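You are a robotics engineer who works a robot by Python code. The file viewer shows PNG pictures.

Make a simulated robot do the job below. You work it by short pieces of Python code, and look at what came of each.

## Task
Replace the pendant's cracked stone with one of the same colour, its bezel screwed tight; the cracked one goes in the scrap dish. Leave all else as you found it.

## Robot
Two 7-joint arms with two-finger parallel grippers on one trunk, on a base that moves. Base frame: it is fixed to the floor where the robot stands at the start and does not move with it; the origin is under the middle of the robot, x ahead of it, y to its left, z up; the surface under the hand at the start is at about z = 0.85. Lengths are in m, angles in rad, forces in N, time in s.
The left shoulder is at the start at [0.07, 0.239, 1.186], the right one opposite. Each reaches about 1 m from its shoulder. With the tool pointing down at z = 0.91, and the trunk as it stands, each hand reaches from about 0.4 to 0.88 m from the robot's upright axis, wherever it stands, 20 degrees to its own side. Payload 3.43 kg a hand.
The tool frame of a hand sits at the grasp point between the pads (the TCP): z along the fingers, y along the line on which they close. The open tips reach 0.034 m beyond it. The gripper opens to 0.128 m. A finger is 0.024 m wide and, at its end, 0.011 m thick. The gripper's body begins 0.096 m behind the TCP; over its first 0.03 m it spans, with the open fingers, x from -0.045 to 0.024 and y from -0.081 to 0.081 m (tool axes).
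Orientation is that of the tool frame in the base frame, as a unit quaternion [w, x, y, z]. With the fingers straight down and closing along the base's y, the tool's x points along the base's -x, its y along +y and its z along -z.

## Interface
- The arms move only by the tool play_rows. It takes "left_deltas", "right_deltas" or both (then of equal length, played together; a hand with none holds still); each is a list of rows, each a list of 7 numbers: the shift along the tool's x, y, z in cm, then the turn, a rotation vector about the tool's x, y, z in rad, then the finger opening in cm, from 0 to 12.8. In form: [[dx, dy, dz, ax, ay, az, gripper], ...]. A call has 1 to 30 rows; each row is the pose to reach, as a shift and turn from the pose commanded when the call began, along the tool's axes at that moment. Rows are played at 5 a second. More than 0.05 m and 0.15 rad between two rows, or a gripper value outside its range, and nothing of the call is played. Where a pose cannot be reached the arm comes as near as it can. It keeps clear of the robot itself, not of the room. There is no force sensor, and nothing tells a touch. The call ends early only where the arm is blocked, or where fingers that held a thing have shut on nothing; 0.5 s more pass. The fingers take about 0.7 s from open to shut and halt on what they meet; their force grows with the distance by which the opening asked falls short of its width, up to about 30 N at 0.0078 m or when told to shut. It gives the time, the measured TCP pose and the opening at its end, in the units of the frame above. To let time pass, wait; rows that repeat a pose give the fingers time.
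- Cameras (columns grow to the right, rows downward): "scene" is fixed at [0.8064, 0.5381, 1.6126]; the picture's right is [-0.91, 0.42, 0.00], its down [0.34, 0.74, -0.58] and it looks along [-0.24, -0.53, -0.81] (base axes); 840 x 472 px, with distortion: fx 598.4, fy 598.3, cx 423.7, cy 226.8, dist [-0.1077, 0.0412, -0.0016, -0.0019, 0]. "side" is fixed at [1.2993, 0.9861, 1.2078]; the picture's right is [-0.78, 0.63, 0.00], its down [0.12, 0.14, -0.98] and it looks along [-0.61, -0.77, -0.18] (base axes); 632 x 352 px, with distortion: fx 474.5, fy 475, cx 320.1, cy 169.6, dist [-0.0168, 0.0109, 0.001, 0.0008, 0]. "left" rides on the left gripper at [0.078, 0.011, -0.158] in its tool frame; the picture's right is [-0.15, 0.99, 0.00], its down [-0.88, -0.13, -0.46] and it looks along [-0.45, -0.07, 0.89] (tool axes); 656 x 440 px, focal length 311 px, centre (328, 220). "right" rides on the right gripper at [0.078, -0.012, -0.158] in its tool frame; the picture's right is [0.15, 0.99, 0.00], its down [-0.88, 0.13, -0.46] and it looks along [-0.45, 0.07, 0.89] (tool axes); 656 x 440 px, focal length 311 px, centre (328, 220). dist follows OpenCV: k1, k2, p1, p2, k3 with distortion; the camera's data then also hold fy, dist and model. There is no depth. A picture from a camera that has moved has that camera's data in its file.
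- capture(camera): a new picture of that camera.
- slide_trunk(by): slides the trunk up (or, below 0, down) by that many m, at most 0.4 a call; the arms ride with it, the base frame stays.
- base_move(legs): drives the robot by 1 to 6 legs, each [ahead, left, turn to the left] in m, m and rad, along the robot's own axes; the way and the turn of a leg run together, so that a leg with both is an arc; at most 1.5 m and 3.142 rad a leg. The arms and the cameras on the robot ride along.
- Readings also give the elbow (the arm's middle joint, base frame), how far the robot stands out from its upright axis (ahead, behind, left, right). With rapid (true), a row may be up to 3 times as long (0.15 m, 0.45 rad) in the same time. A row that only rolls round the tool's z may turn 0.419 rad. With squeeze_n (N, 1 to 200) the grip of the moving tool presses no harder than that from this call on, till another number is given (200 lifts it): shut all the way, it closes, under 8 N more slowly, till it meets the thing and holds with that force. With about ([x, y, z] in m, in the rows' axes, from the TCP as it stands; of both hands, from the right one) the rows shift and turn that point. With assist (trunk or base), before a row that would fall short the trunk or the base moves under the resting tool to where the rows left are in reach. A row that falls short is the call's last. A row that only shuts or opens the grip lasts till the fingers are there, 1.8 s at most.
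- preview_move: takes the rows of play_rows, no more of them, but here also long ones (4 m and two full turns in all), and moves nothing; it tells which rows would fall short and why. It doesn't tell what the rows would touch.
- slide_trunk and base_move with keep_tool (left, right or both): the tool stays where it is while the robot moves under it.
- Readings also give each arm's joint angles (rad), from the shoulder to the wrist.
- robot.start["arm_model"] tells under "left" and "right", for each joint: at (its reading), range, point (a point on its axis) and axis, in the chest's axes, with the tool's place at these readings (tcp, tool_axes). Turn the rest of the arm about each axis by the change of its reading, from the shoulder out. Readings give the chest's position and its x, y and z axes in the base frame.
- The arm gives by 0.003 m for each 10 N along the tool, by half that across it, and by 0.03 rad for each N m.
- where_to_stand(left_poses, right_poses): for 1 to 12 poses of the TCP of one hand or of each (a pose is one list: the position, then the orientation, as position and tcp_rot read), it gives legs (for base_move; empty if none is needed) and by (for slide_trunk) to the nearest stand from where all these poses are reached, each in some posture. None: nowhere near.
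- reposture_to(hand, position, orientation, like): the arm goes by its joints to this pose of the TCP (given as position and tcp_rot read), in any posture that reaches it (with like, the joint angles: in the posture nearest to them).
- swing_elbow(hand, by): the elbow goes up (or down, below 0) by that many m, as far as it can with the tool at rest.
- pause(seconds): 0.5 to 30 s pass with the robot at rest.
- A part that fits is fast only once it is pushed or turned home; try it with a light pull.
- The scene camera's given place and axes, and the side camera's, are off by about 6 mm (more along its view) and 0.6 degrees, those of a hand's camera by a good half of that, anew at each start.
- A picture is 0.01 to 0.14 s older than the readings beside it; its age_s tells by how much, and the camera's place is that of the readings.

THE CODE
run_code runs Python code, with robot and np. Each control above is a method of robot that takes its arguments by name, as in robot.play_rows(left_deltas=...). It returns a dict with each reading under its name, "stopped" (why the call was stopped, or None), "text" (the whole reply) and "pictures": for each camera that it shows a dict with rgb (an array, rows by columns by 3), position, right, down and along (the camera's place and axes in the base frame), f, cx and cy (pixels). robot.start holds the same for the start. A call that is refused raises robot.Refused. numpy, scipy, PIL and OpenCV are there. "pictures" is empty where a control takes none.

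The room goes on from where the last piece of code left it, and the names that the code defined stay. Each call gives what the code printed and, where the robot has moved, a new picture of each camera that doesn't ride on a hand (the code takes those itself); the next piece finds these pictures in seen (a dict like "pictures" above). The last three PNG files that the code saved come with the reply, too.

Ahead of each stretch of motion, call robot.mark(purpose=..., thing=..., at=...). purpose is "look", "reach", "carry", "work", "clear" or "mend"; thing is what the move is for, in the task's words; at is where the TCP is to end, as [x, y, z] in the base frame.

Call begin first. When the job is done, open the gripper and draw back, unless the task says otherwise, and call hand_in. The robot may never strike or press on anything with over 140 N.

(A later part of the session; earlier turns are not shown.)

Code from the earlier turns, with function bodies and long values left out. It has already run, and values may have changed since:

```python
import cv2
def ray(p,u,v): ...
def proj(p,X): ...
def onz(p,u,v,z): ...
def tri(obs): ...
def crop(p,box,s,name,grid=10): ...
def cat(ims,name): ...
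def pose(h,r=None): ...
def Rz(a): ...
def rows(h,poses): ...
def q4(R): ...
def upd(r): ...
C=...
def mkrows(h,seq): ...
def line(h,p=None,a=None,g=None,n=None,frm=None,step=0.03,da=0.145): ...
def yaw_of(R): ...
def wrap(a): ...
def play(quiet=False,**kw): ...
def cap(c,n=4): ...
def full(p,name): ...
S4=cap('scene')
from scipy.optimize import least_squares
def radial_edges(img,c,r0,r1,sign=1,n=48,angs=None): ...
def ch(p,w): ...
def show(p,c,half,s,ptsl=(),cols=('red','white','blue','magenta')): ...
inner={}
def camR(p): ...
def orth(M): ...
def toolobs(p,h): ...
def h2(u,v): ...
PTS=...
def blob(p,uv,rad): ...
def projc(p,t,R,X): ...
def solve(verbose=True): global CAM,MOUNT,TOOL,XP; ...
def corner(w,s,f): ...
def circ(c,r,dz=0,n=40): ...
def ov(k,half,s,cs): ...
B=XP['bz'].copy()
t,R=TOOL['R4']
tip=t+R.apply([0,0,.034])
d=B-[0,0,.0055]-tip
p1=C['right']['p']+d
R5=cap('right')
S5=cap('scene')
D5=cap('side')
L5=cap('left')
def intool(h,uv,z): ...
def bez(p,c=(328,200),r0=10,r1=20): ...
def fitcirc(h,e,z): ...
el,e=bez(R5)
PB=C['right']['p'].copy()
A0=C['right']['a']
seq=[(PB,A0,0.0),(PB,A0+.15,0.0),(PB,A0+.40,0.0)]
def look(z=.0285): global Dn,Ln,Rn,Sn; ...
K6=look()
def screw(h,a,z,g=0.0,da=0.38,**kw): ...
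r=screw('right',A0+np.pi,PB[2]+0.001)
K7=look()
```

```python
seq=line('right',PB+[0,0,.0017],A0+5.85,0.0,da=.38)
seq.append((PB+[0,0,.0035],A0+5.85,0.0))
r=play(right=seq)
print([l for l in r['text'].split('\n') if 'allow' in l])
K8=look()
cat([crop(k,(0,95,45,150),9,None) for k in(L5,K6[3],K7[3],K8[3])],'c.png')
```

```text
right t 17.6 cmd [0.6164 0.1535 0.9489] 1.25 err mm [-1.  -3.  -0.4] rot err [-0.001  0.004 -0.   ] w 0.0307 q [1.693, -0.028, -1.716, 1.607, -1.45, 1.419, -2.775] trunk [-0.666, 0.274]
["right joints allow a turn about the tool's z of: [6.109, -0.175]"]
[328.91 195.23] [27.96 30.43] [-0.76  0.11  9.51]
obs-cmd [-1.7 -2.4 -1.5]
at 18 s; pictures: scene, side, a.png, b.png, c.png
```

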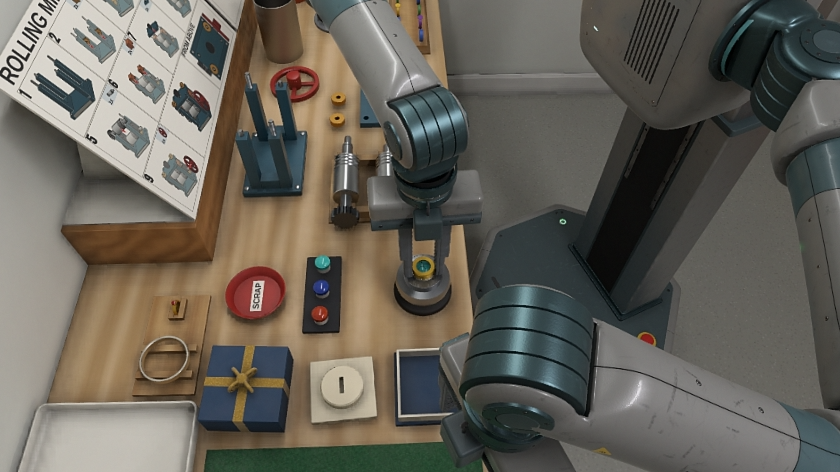

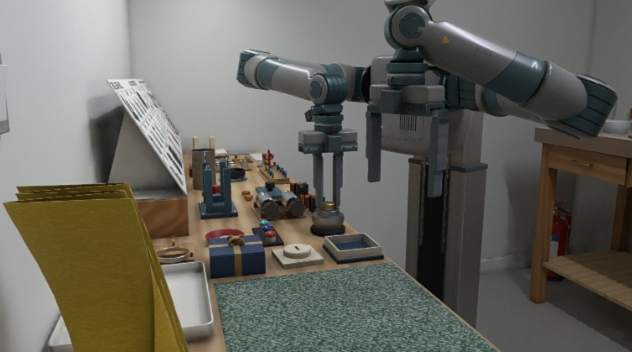

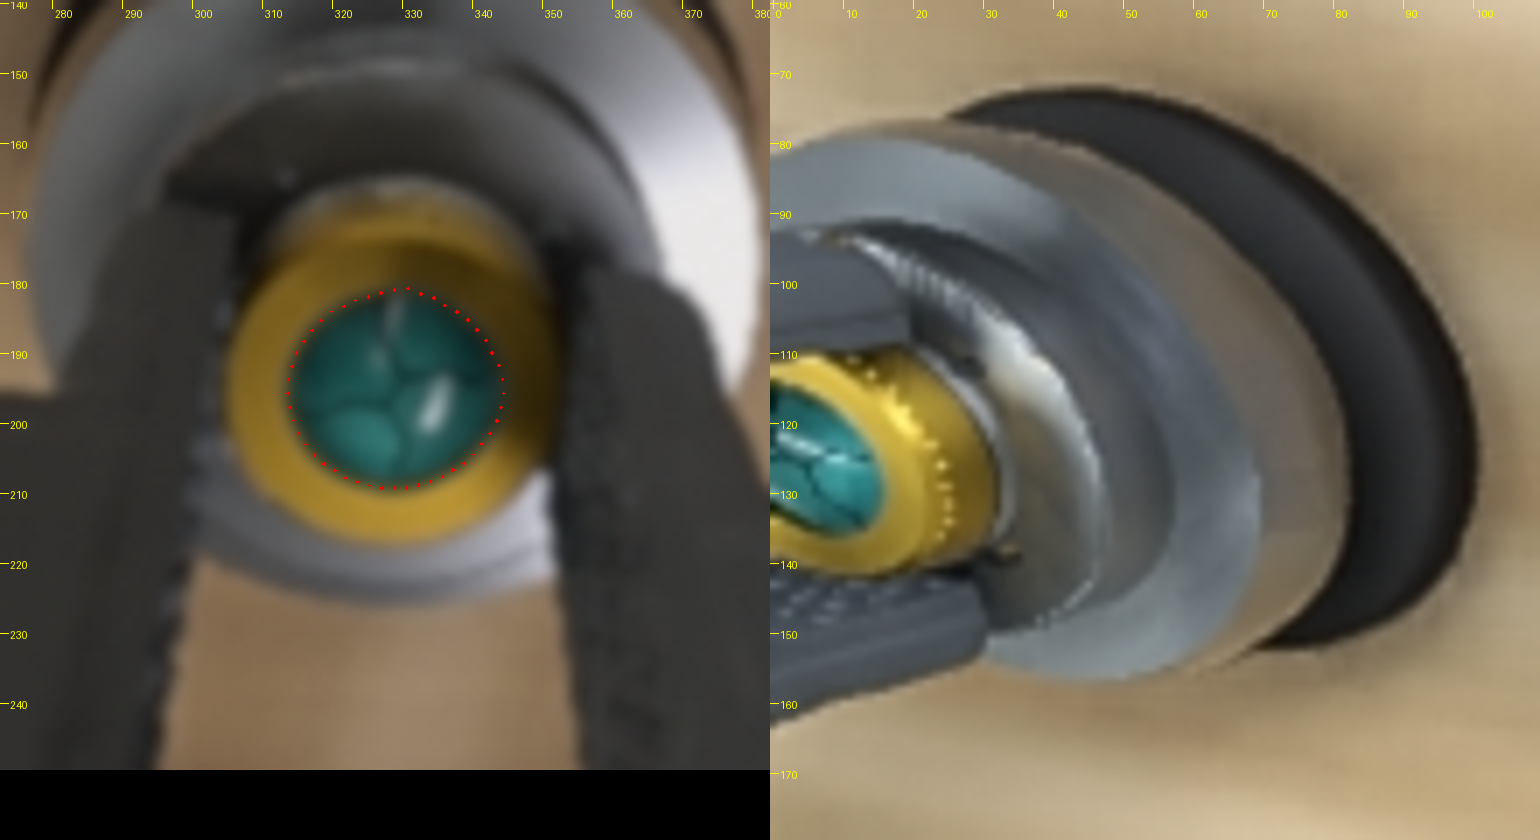

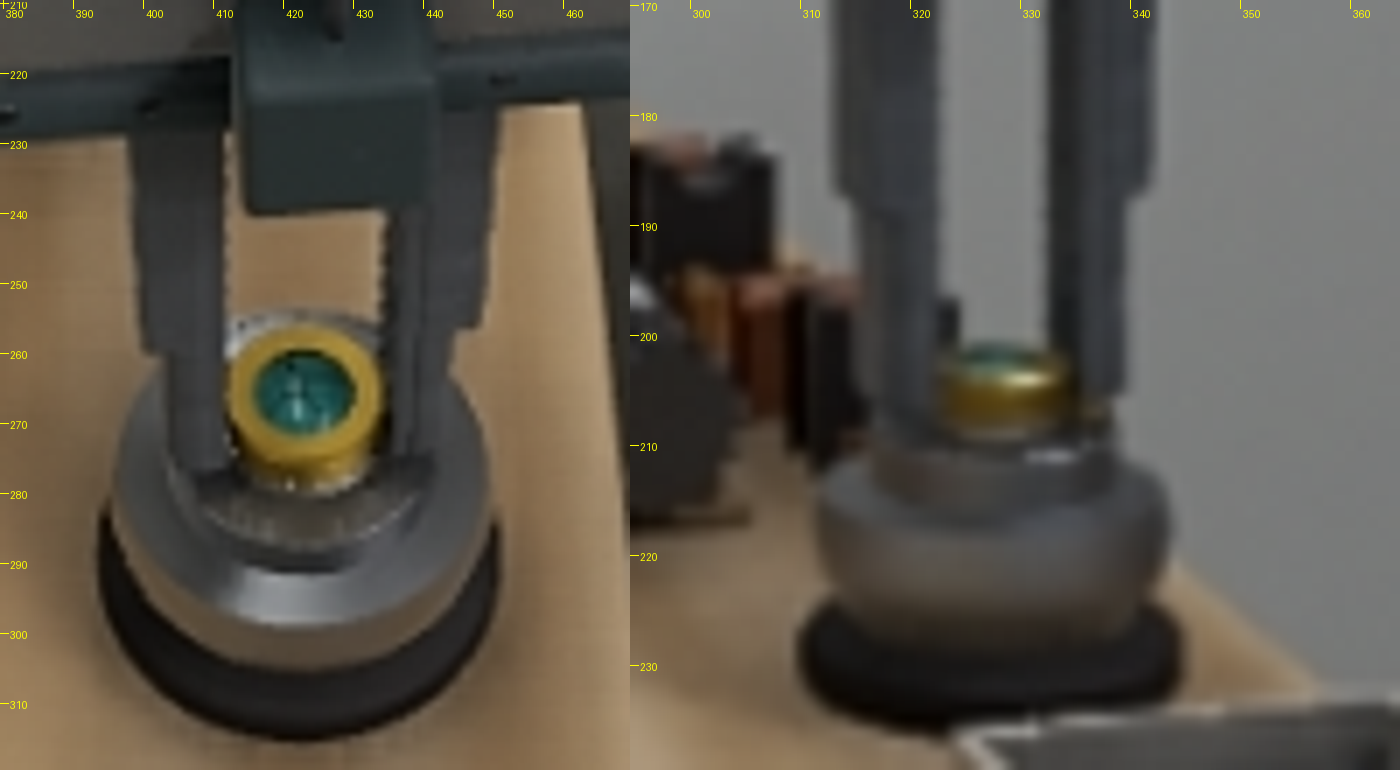

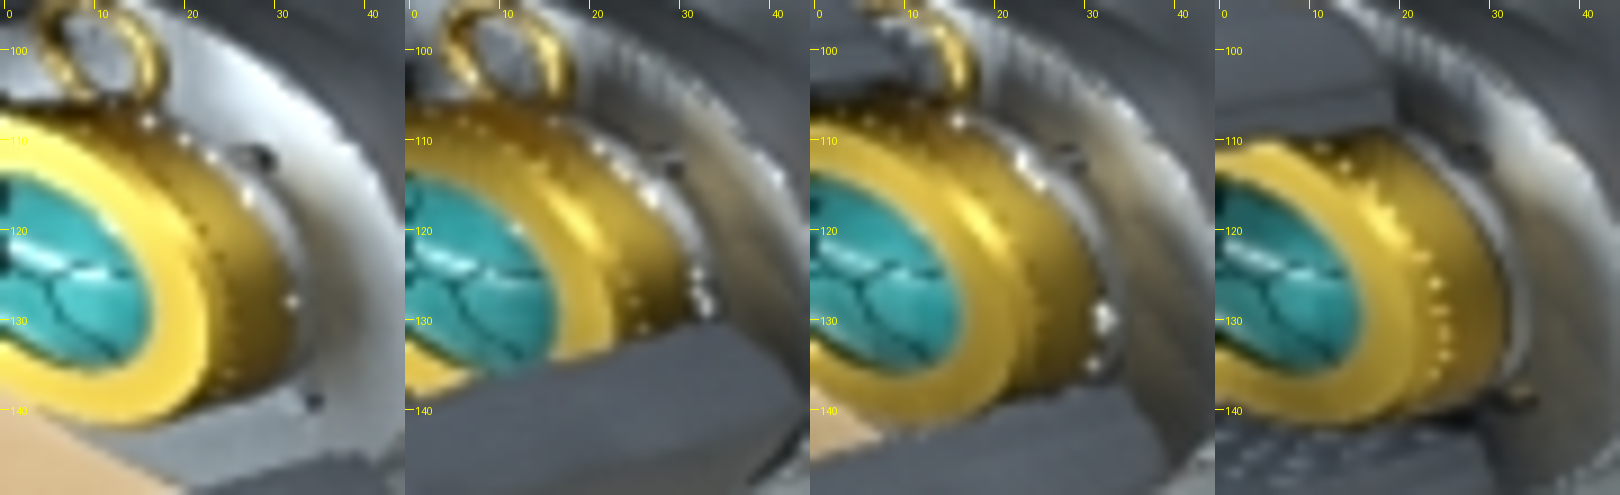

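```python
A1=A0+5.85
pz=lambda dz: PB+np.array([0,0,dz])
seq=[(pz(.0012),A1,0.0),(pz(.0012),A1,0.041)]
seq+=line('right',pz(.0008),A0,0.041,frm=seq[-1],da=.40)
seq+=[(pz(.0008),A0,0.0)]
seq+=line('right',pz(.003),A0+3.9,0.0,frm=seq[-1],da=.40)
print(len(seq))
r=play(right=seq)
print([l for l in r['text'].split('\n') if 'allow' in l])
K9=look()
cat([crop(k,(0,95,45,150),9,None) for k in(L5,K7[3],K8[3],K9[3])],'c.png')
```

```text
28
right t 24.4 cmd [0.6164 0.1535 0.9484] -0.7 err mm [-0.3 -1.8 -1.9] rot err [ 0.002 -0.001  0.008] w 0.0306 q [1.77, -0.04, -1.808, 1.616, -1.384, 1.318, -0.836] trunk [-0.666, 0.274]
["right joints allow a turn about the tool's z of: [4.189, -2.094]"]
[328.87 196.06] [28.56 31.03] [-1.32  0.19  9.74]
obs-cmd [-1.3 -1.9 -2. ]
at 24 s; pictures: scene, side, a.png, b.png, c.png
```

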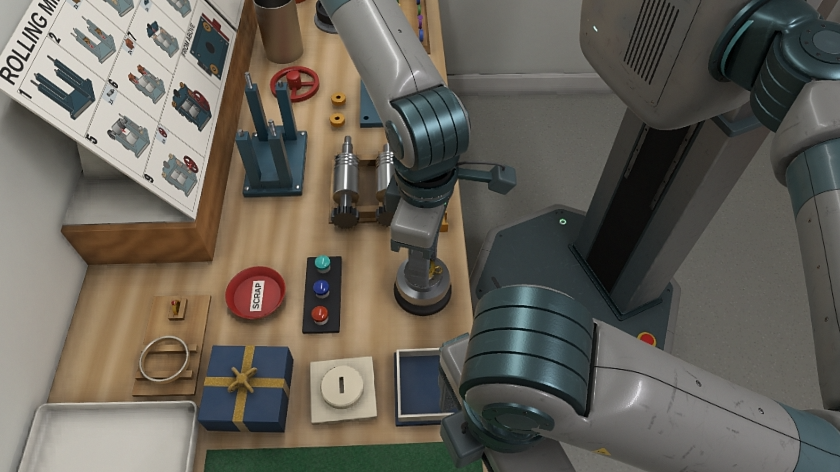

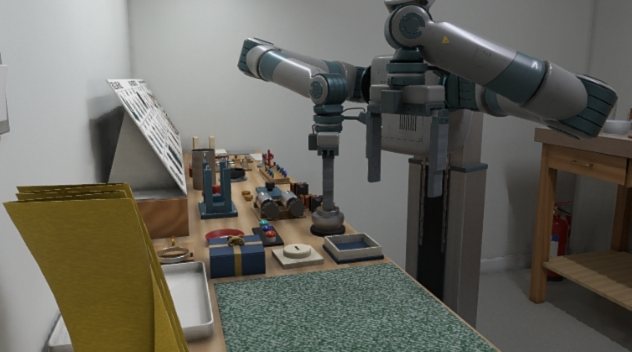

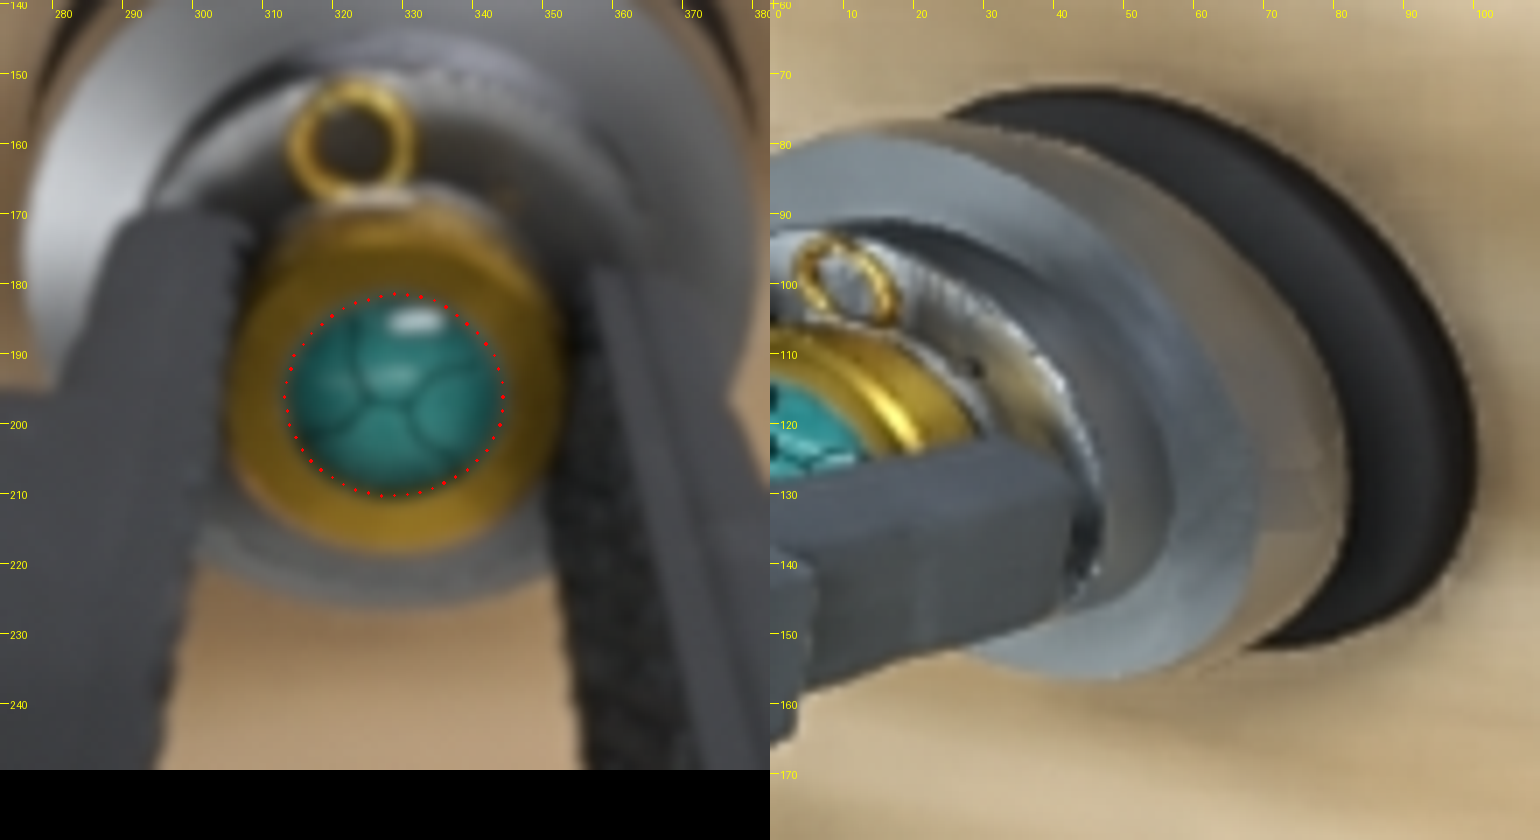

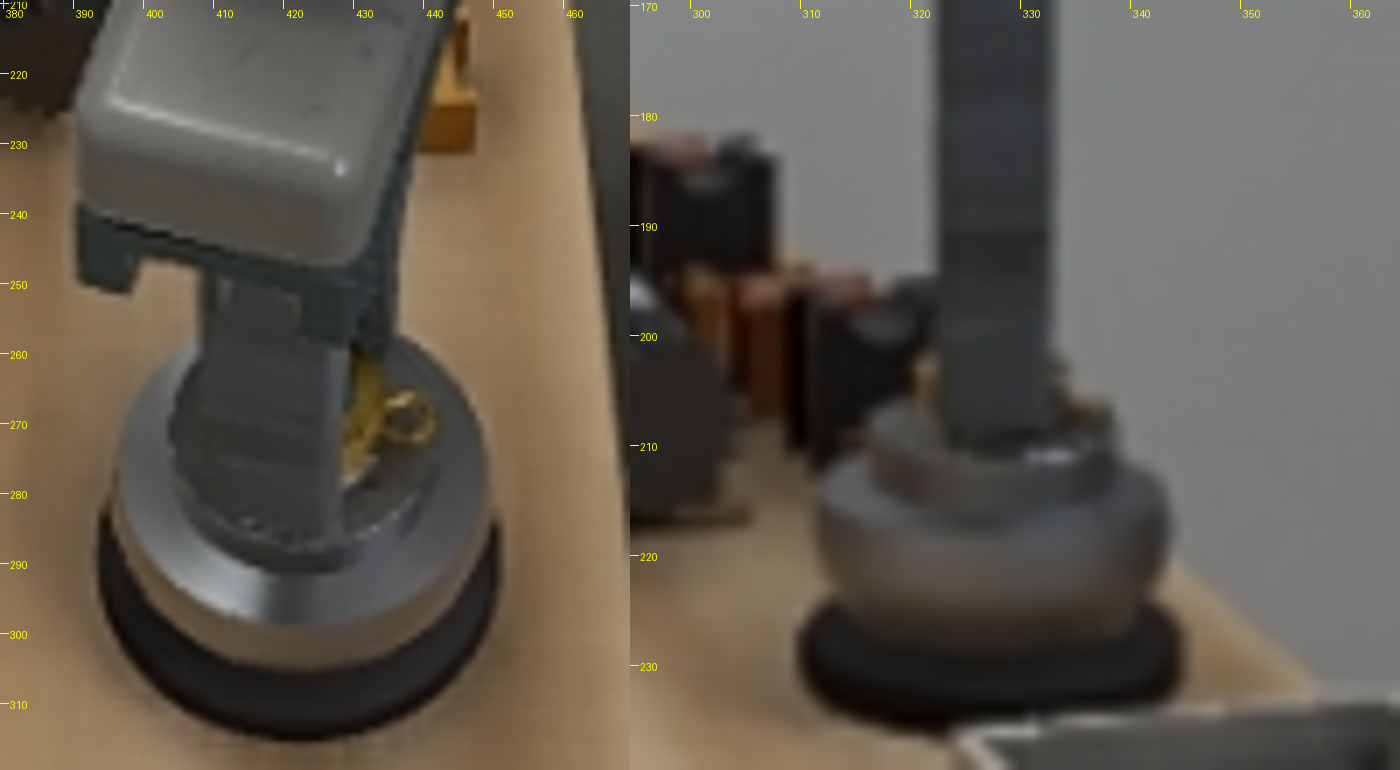

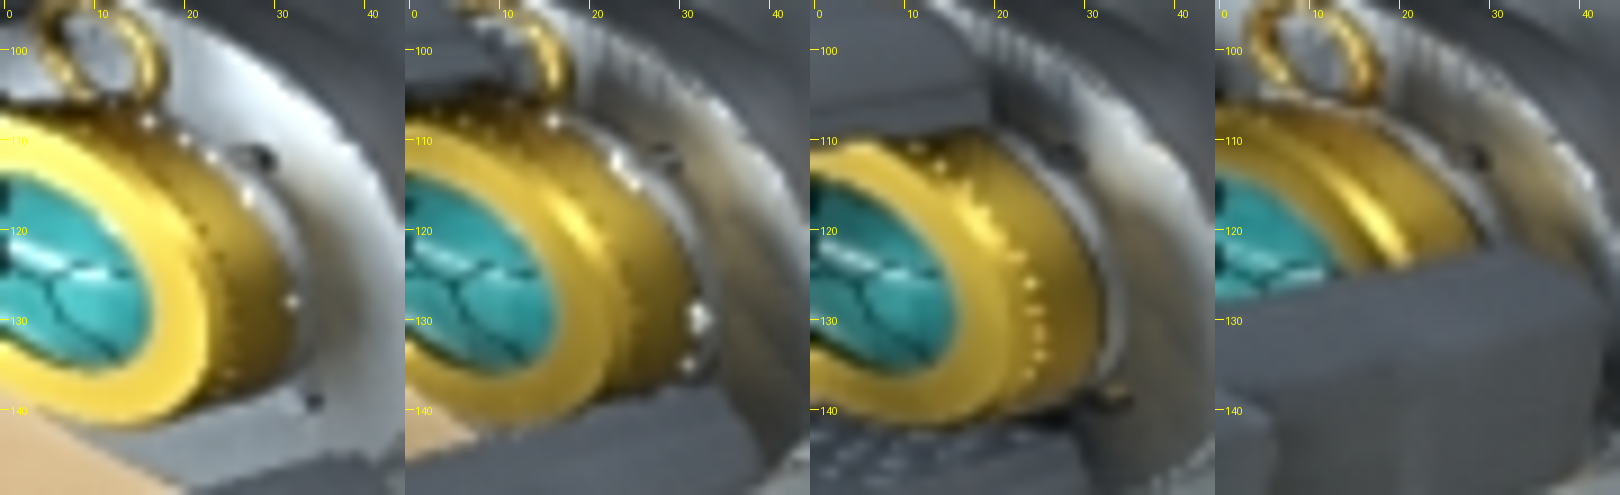

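```python
seq=line('right',pz(.0045),A1,0.0,da=.38)
seq.append((pz(.006),A1,0.0))
r=play(right=seq)
K10=look()
cat([crop(k,(0,95,45,150),9,None) for k in(L5,K7[3],K8[3],K10[3])],'c.png')
```

```text
right t 26.1 cmd [0.6164 0.1535 0.9514] 1.25 err mm [ 0.  -2.1 -4.6] rot err [-0.004  0.002  0.007] w 0.0306 q [1.698, -0.03, -1.723, 1.609, -1.449, 1.414, -2.779] trunk [-0.666, 0.274]
[328.91 196.25] [27.83 30.74] [-1.43  0.22  9.57]
obs-cmd [-0.6 -1.8 -4.9]
at 26 s; pictures: scene, side, a.png, b.png, c.png
```

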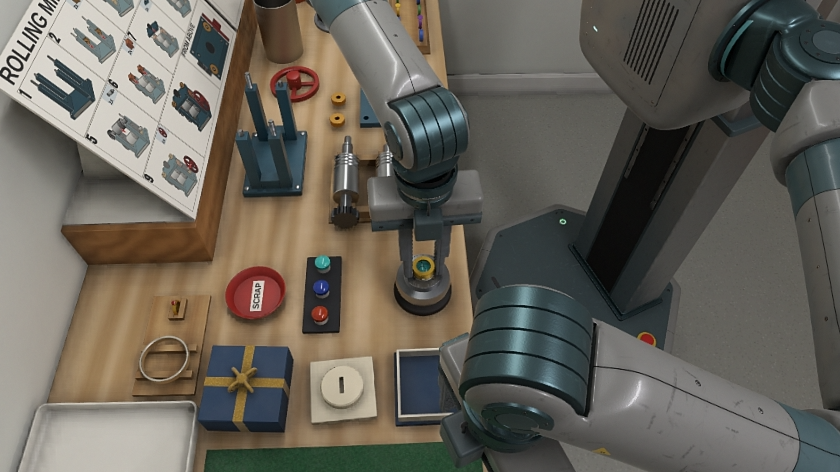

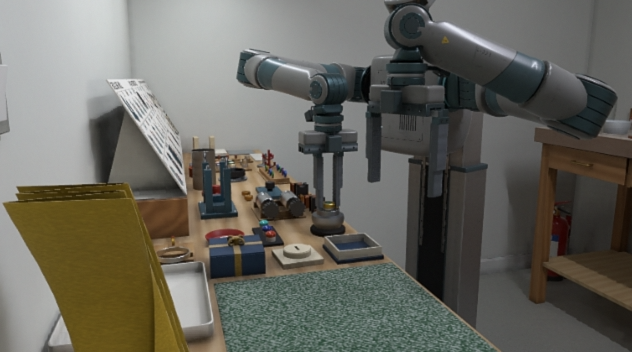

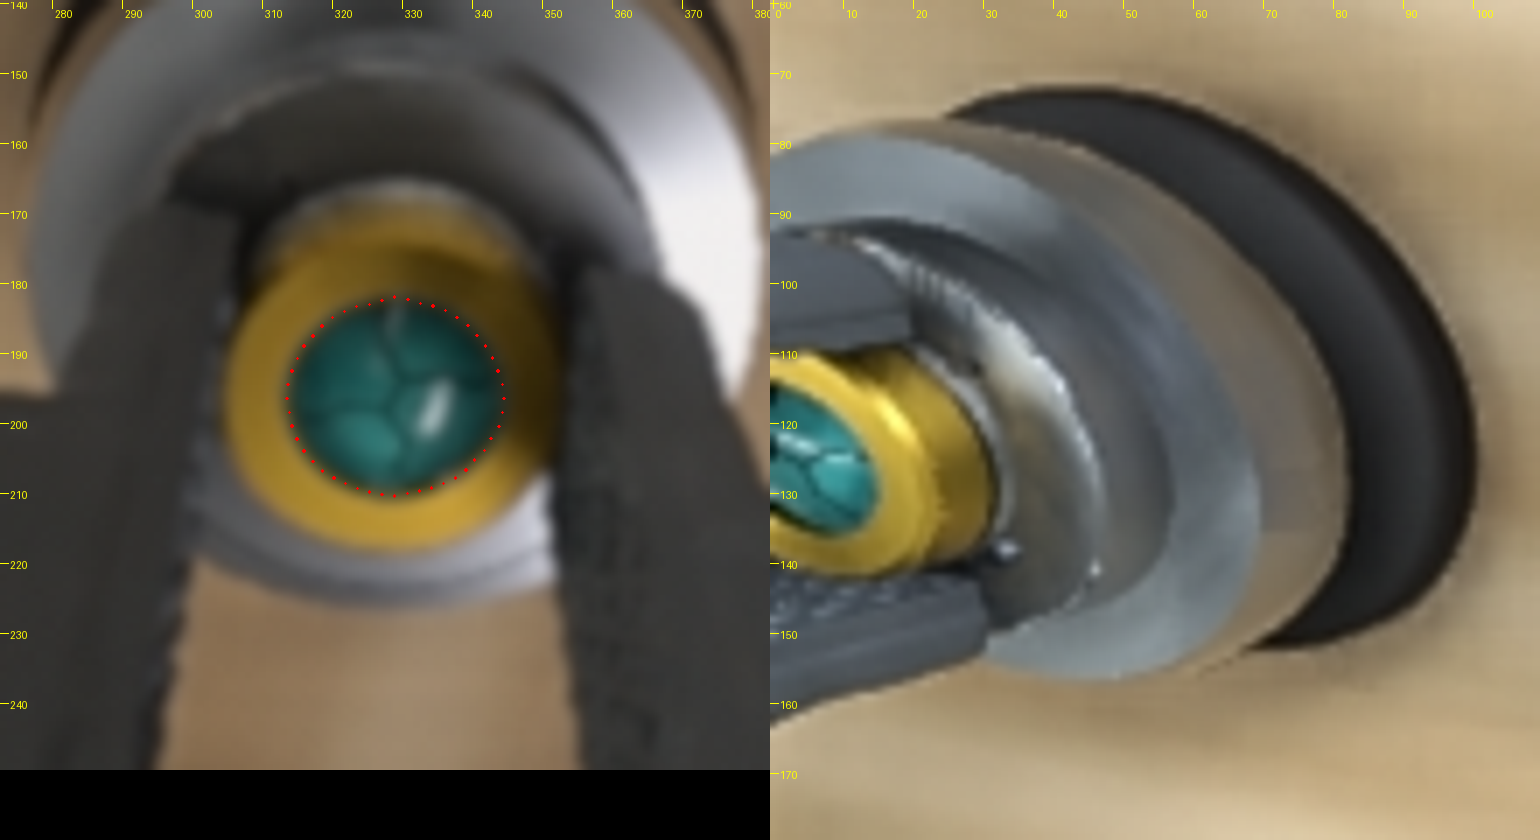

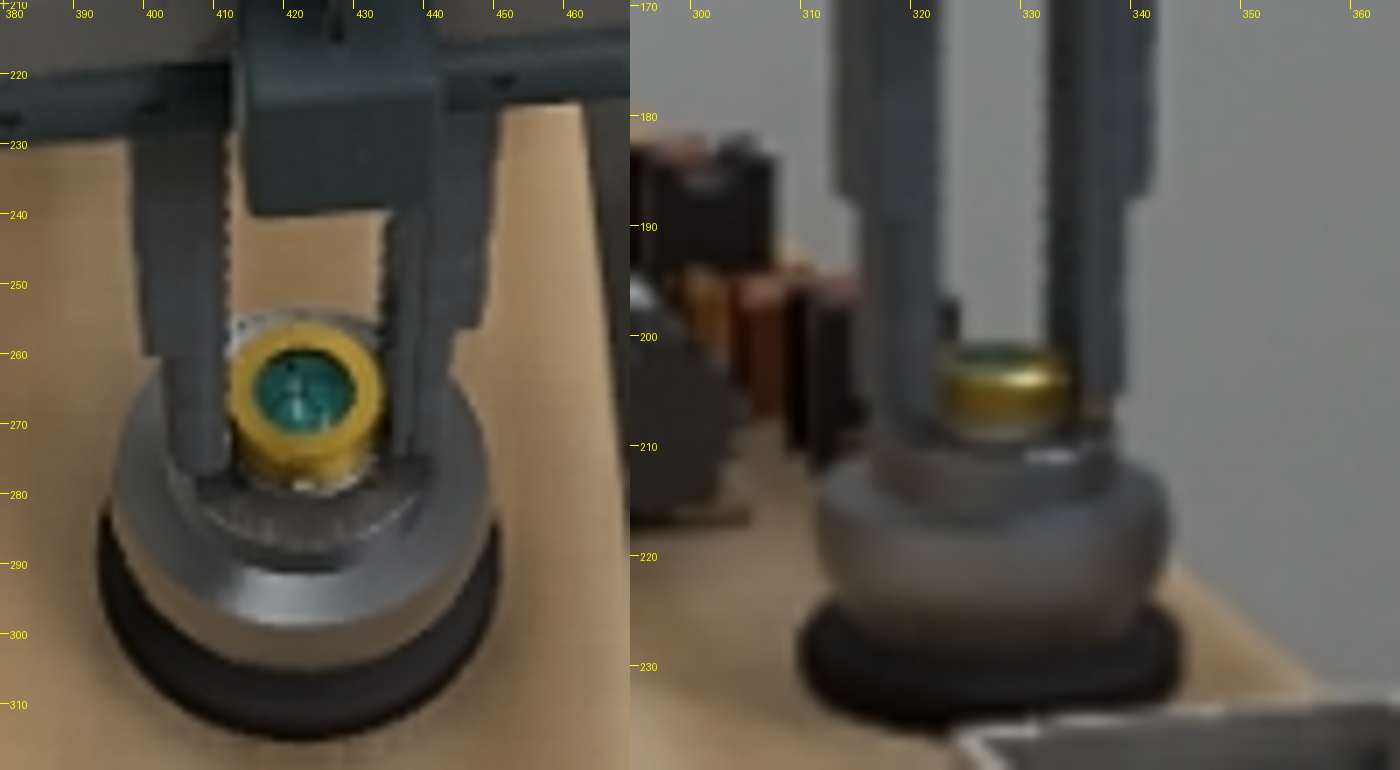

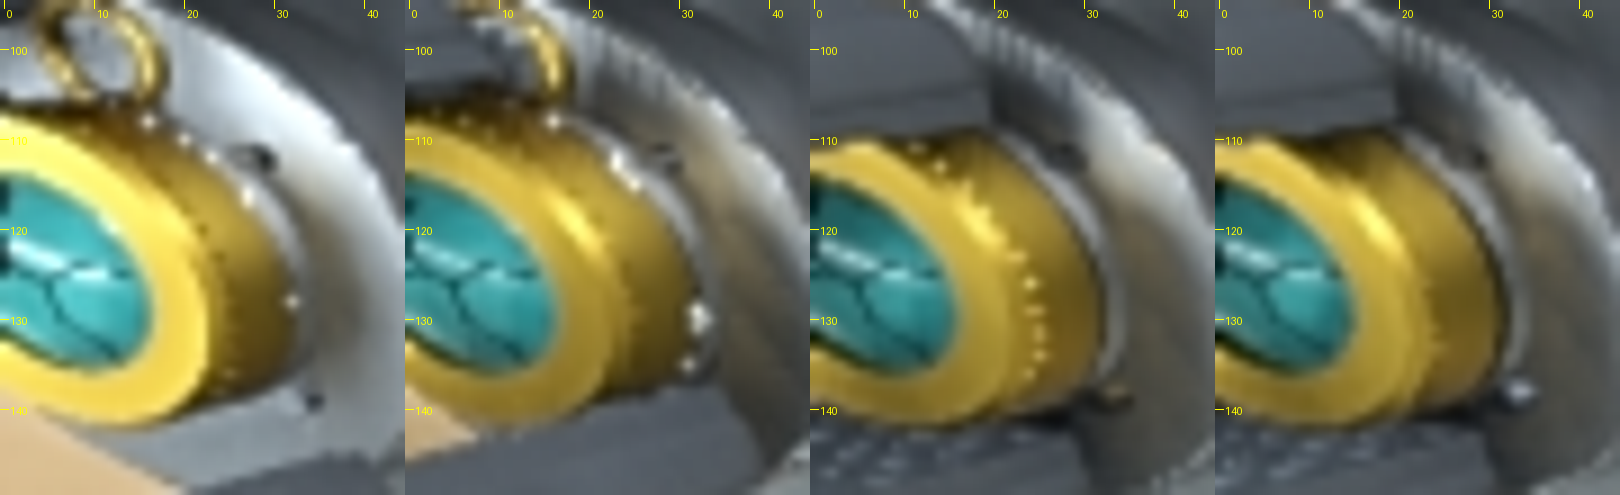

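```python
def shift(a,b,box):
    A=cv2.GaussianBlur(a['rgb'].astype(np.float32).mean(2),(0,0),.8)[box[1]:box[3],box[0]:box[2]];Bm=cv2.GaussianBlur(b['rgb'].astype(np.float32).mean(2),(0,0),.8)[box[1]:box[3],box[0]:box[2]]
    cc,W=cv2.findTransformECC(A,Bm,np.eye(2,3,dtype=np.float32),cv2.MOTION_TRANSLATION,(3,100,1e-6),None,1);return W[:,2].round(2)
print('side fingers',shift(K8[2],K10[2],(300,145,360,195)),'scene body',shift(K8[1],K10[1],(372,180,482,232)),'vise',shift(S4,K10[1],(390,292,456,320)))
seq=[(pz(.003),A1,0.0),(pz(.003),A1,0.041)]
seq+=line('right',pz(.003),A0,0.041,frm=seq[-1],da=.40)
r=play(right=seq)
K11=look()
print('side fingers',shift(D5,K11[2],(300,145,360,195)),'scene body',shift(S5,K11[1],(385,200,470,240)),'bezel',shift(S5,K11[1],(413,255,433,277)),shift(L5,K11[3],(0,108,28,142)))
```

```text
side fingers [0.08 0.19] scene body [0.23 0.23] vise [-0.33  0.28]
right t 30.2 cmd [0.6164 0.1535 0.9484] -4.6 err mm [ 0.2 -1.4  0.5] rot err [-0.002  0.004 -0.002] w 0.0406 q [2.101, -0.197, -2.213, 1.607, -0.929, 0.906, 2.859] trunk [-0.666, 0.274]
[329.39 195.22] [26.87 29.81] [-0.68  0.41  9.24]
obs-cmd [-0.5 -2.1  0.6]
side fingers [-0.27 -0.6 ] scene body [-0.33 -1.3 ] bezel [ 0.2  -0.62] [-0.68  0.47]
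at 30 s; pictures: scene, side, a.png, b.png
```

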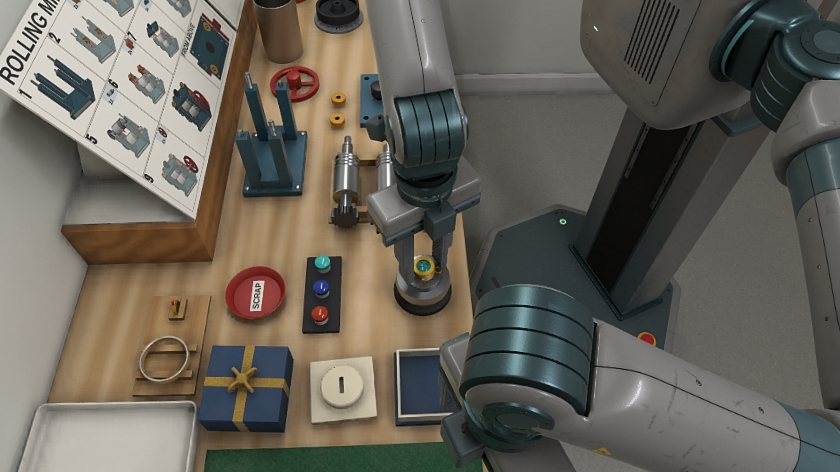

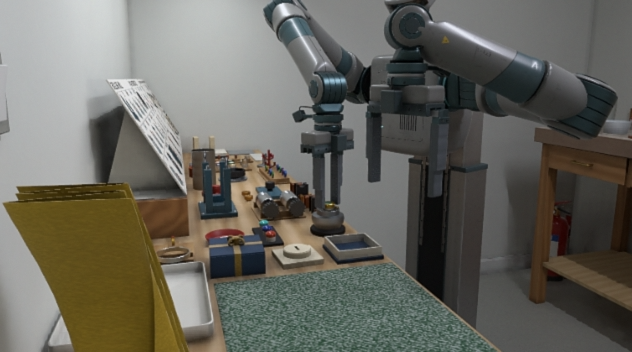

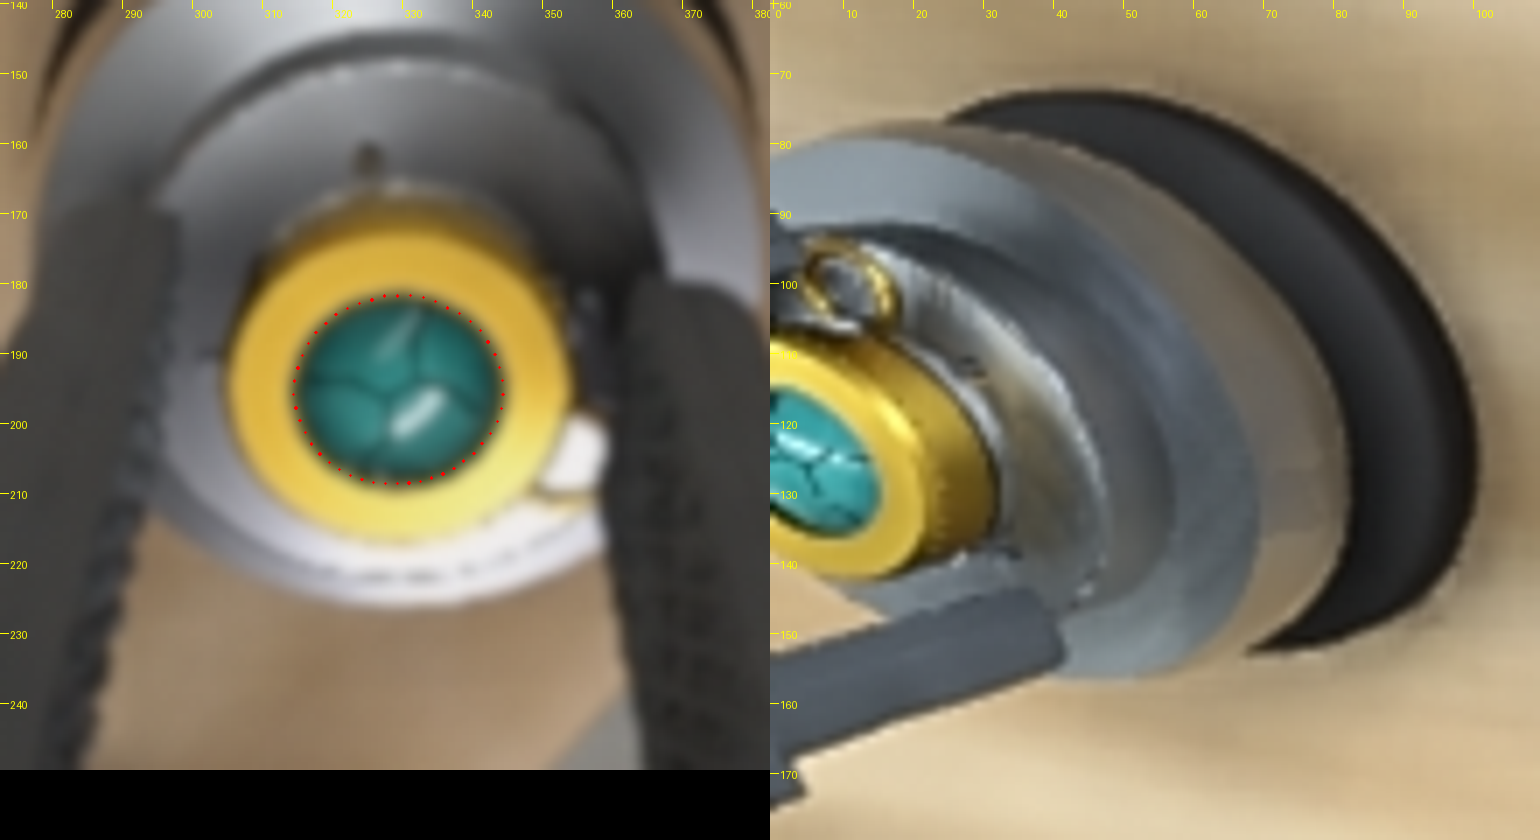

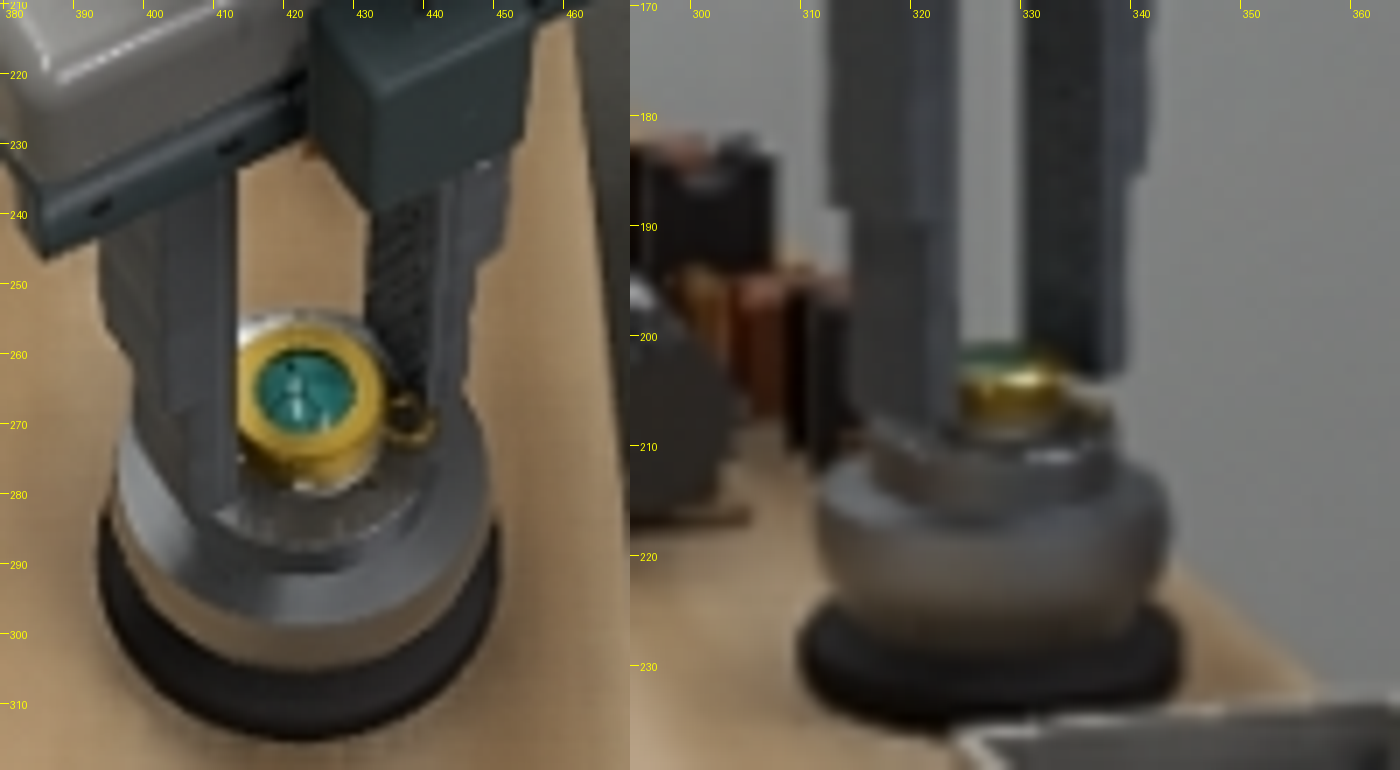

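```python
seq=[(pz(.003),A0,0.0)]
seq+=line('right',pz(.0065),A0+np.pi,0.0,frm=seq[-1],da=.40)
r=play(right=seq)
K12=look()
print('side fingers',shift(K7[2],K12[2],(300,145,360,195)),'scene body',shift(K7[1],K12[1],(385,200,470,240)))
cat([crop(k,(0,95,45,150),9,None) for k in(L5,K7[3],K11[3],K12[3])],'c.png')
```

```text
right t 32.8 cmd [0.6164 0.1535 0.9519] -1.458 err mm [-0.4 -1.3 -3.3] rot err [-0.001 -0.001  0.004] w 0.0307 q [1.806, -0.051, -1.845, 1.616, -1.346, 1.279, -0.086] trunk [-0.666, 0.274]
[328.75 195.73] [28.57 30.91] [-1.13  0.08  9.7 ]
obs-cmd [-1.3 -1.1 -2.8]
side fingers [ 0.22 -0.45] scene body [ 0.31 -0.03]
at 33 s; pictures: scene, side, a.png, b.png, c.png
```

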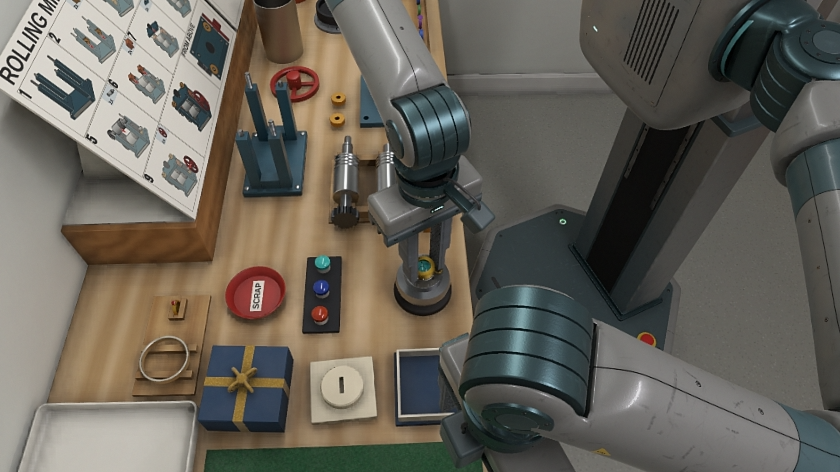

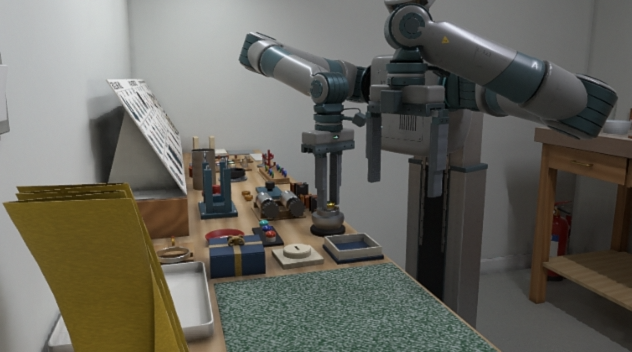

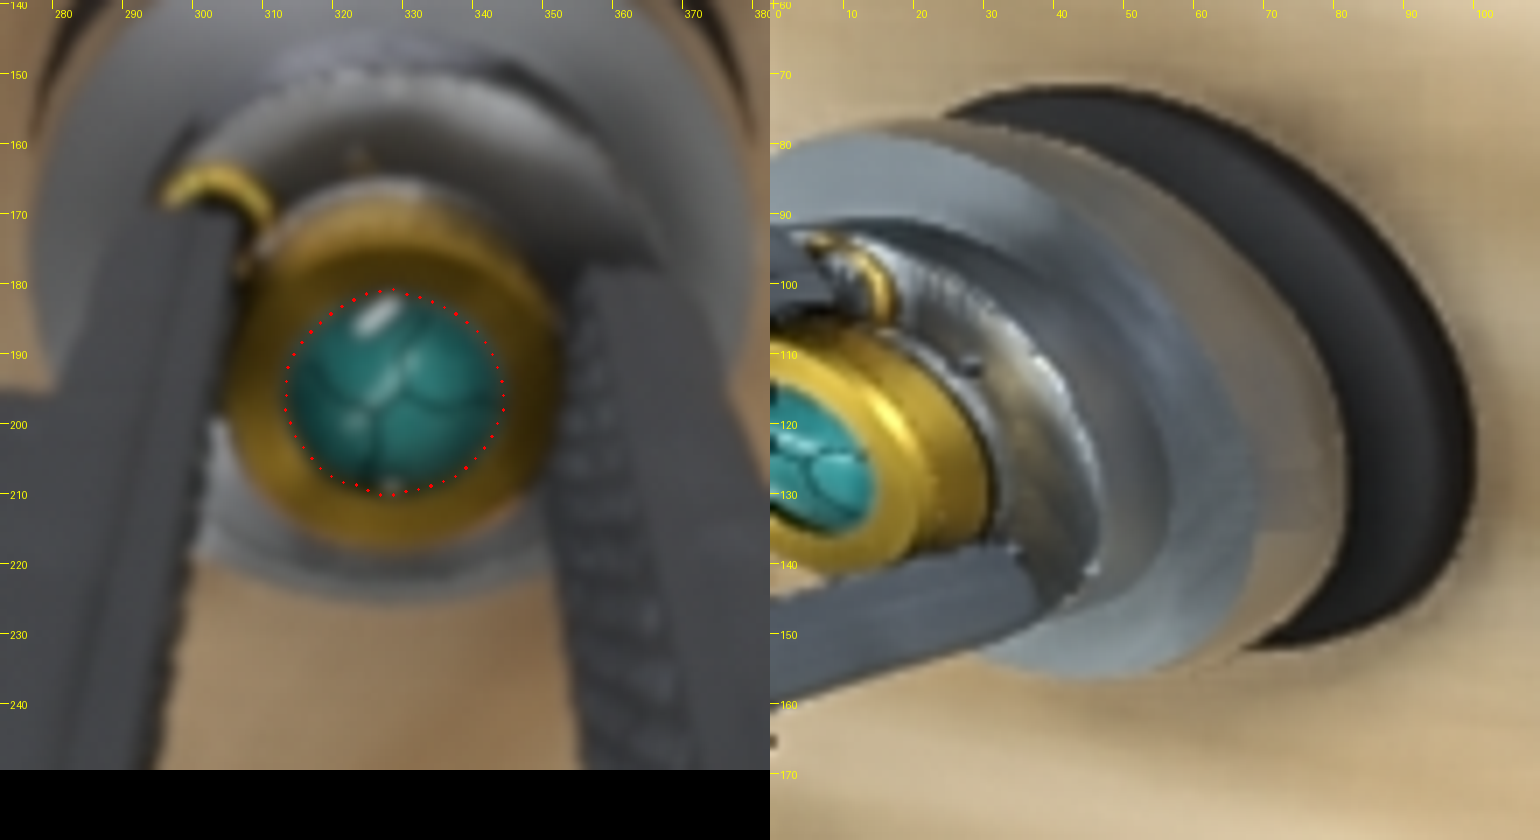

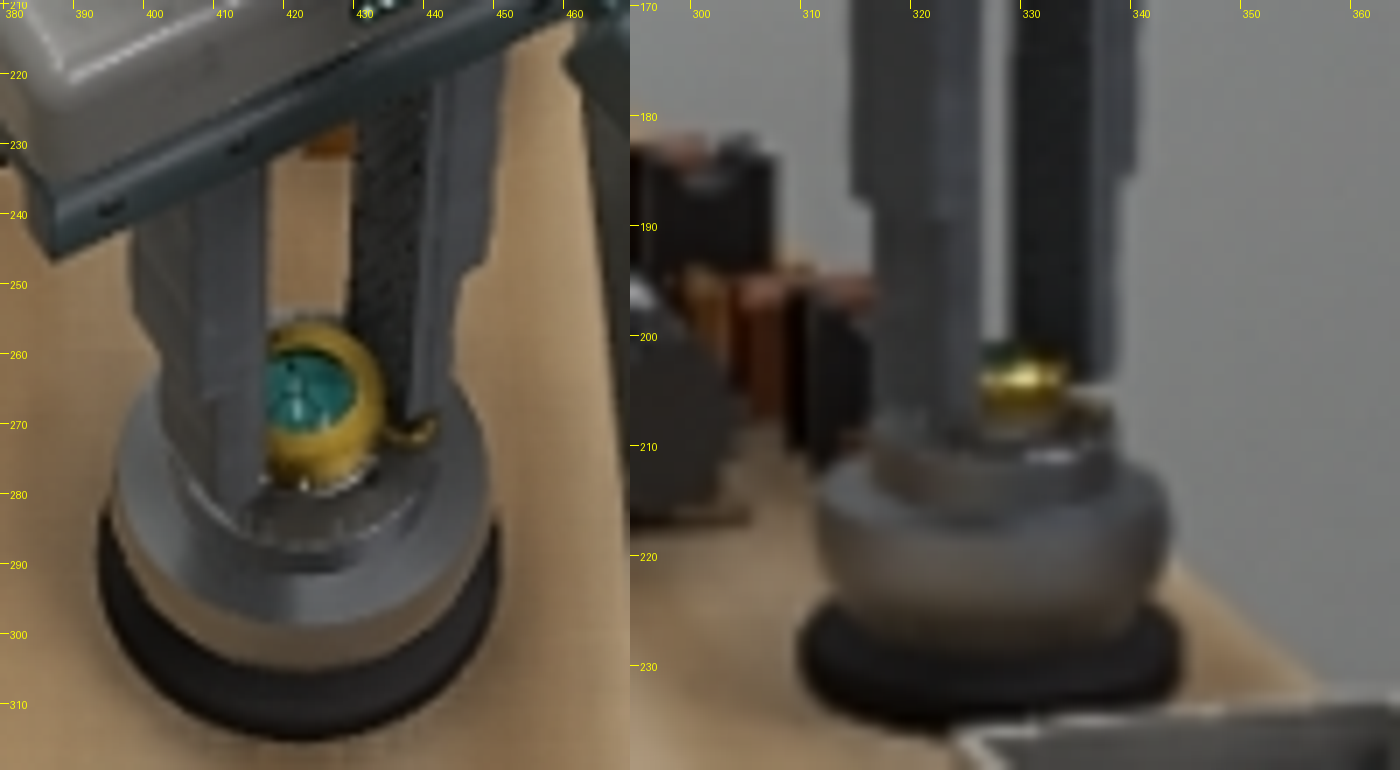

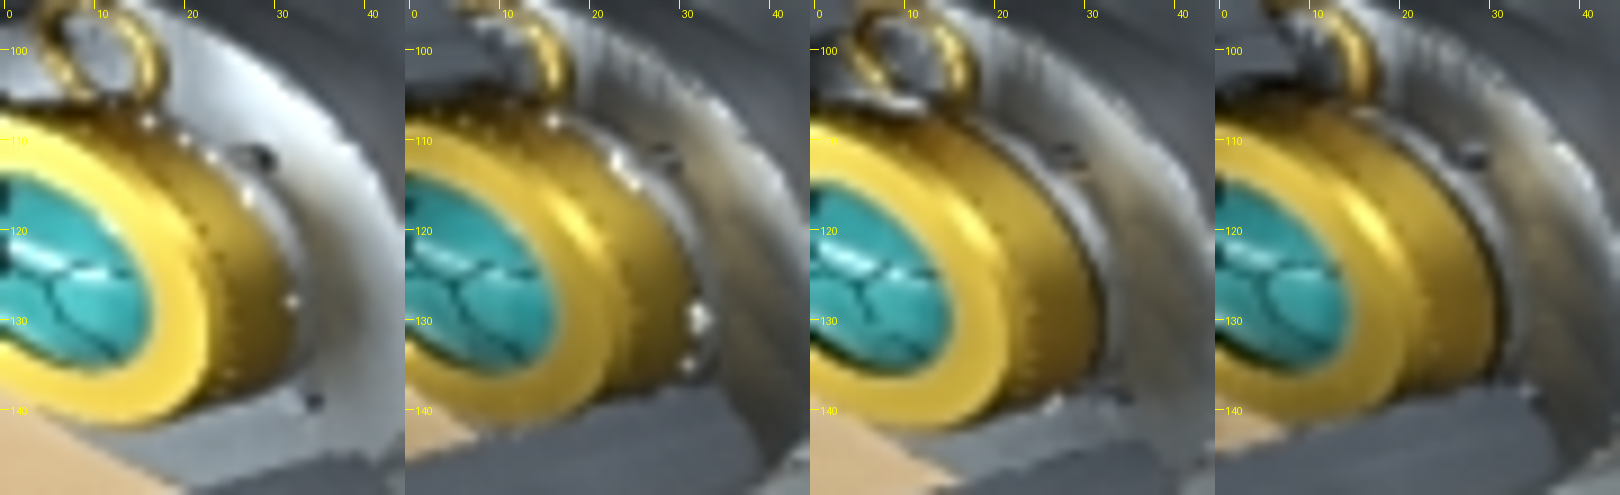

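```python
r=play(right=line('right',pz(.007),A1,0.0,da=.40))
K13=look()
print('side fingers',shift(K8[2],K13[2],(300,145,360,195)),'scene body',shift(K8[1],K13[1],(372,180,482,232)))
cat([crop(k,(0,95,45,150),9,None) for k in(L5,K8[3],K10[3],K13[3])],'c.png')
```

```text
right t 34.7 cmd [0.6164 0.1535 0.9524] 1.25 err mm [-0.7 -2.7 -3.4] rot err [-0.004  0.005 -0.003] w 0.0307 q [1.691, -0.026, -1.707, 1.613, -1.456, 1.428, -2.766] trunk [-0.666, 0.274]
[328.8 195.9] [27.53 30.51] [-1.2   0.1   9.48]
obs-cmd [-1.1 -2.5 -3.5]
side fingers [-0.06 -0.65] scene body [ 0.11 -1.3 ]
at 35 s; pictures: scene, side, a.png, b.png, c.png
```

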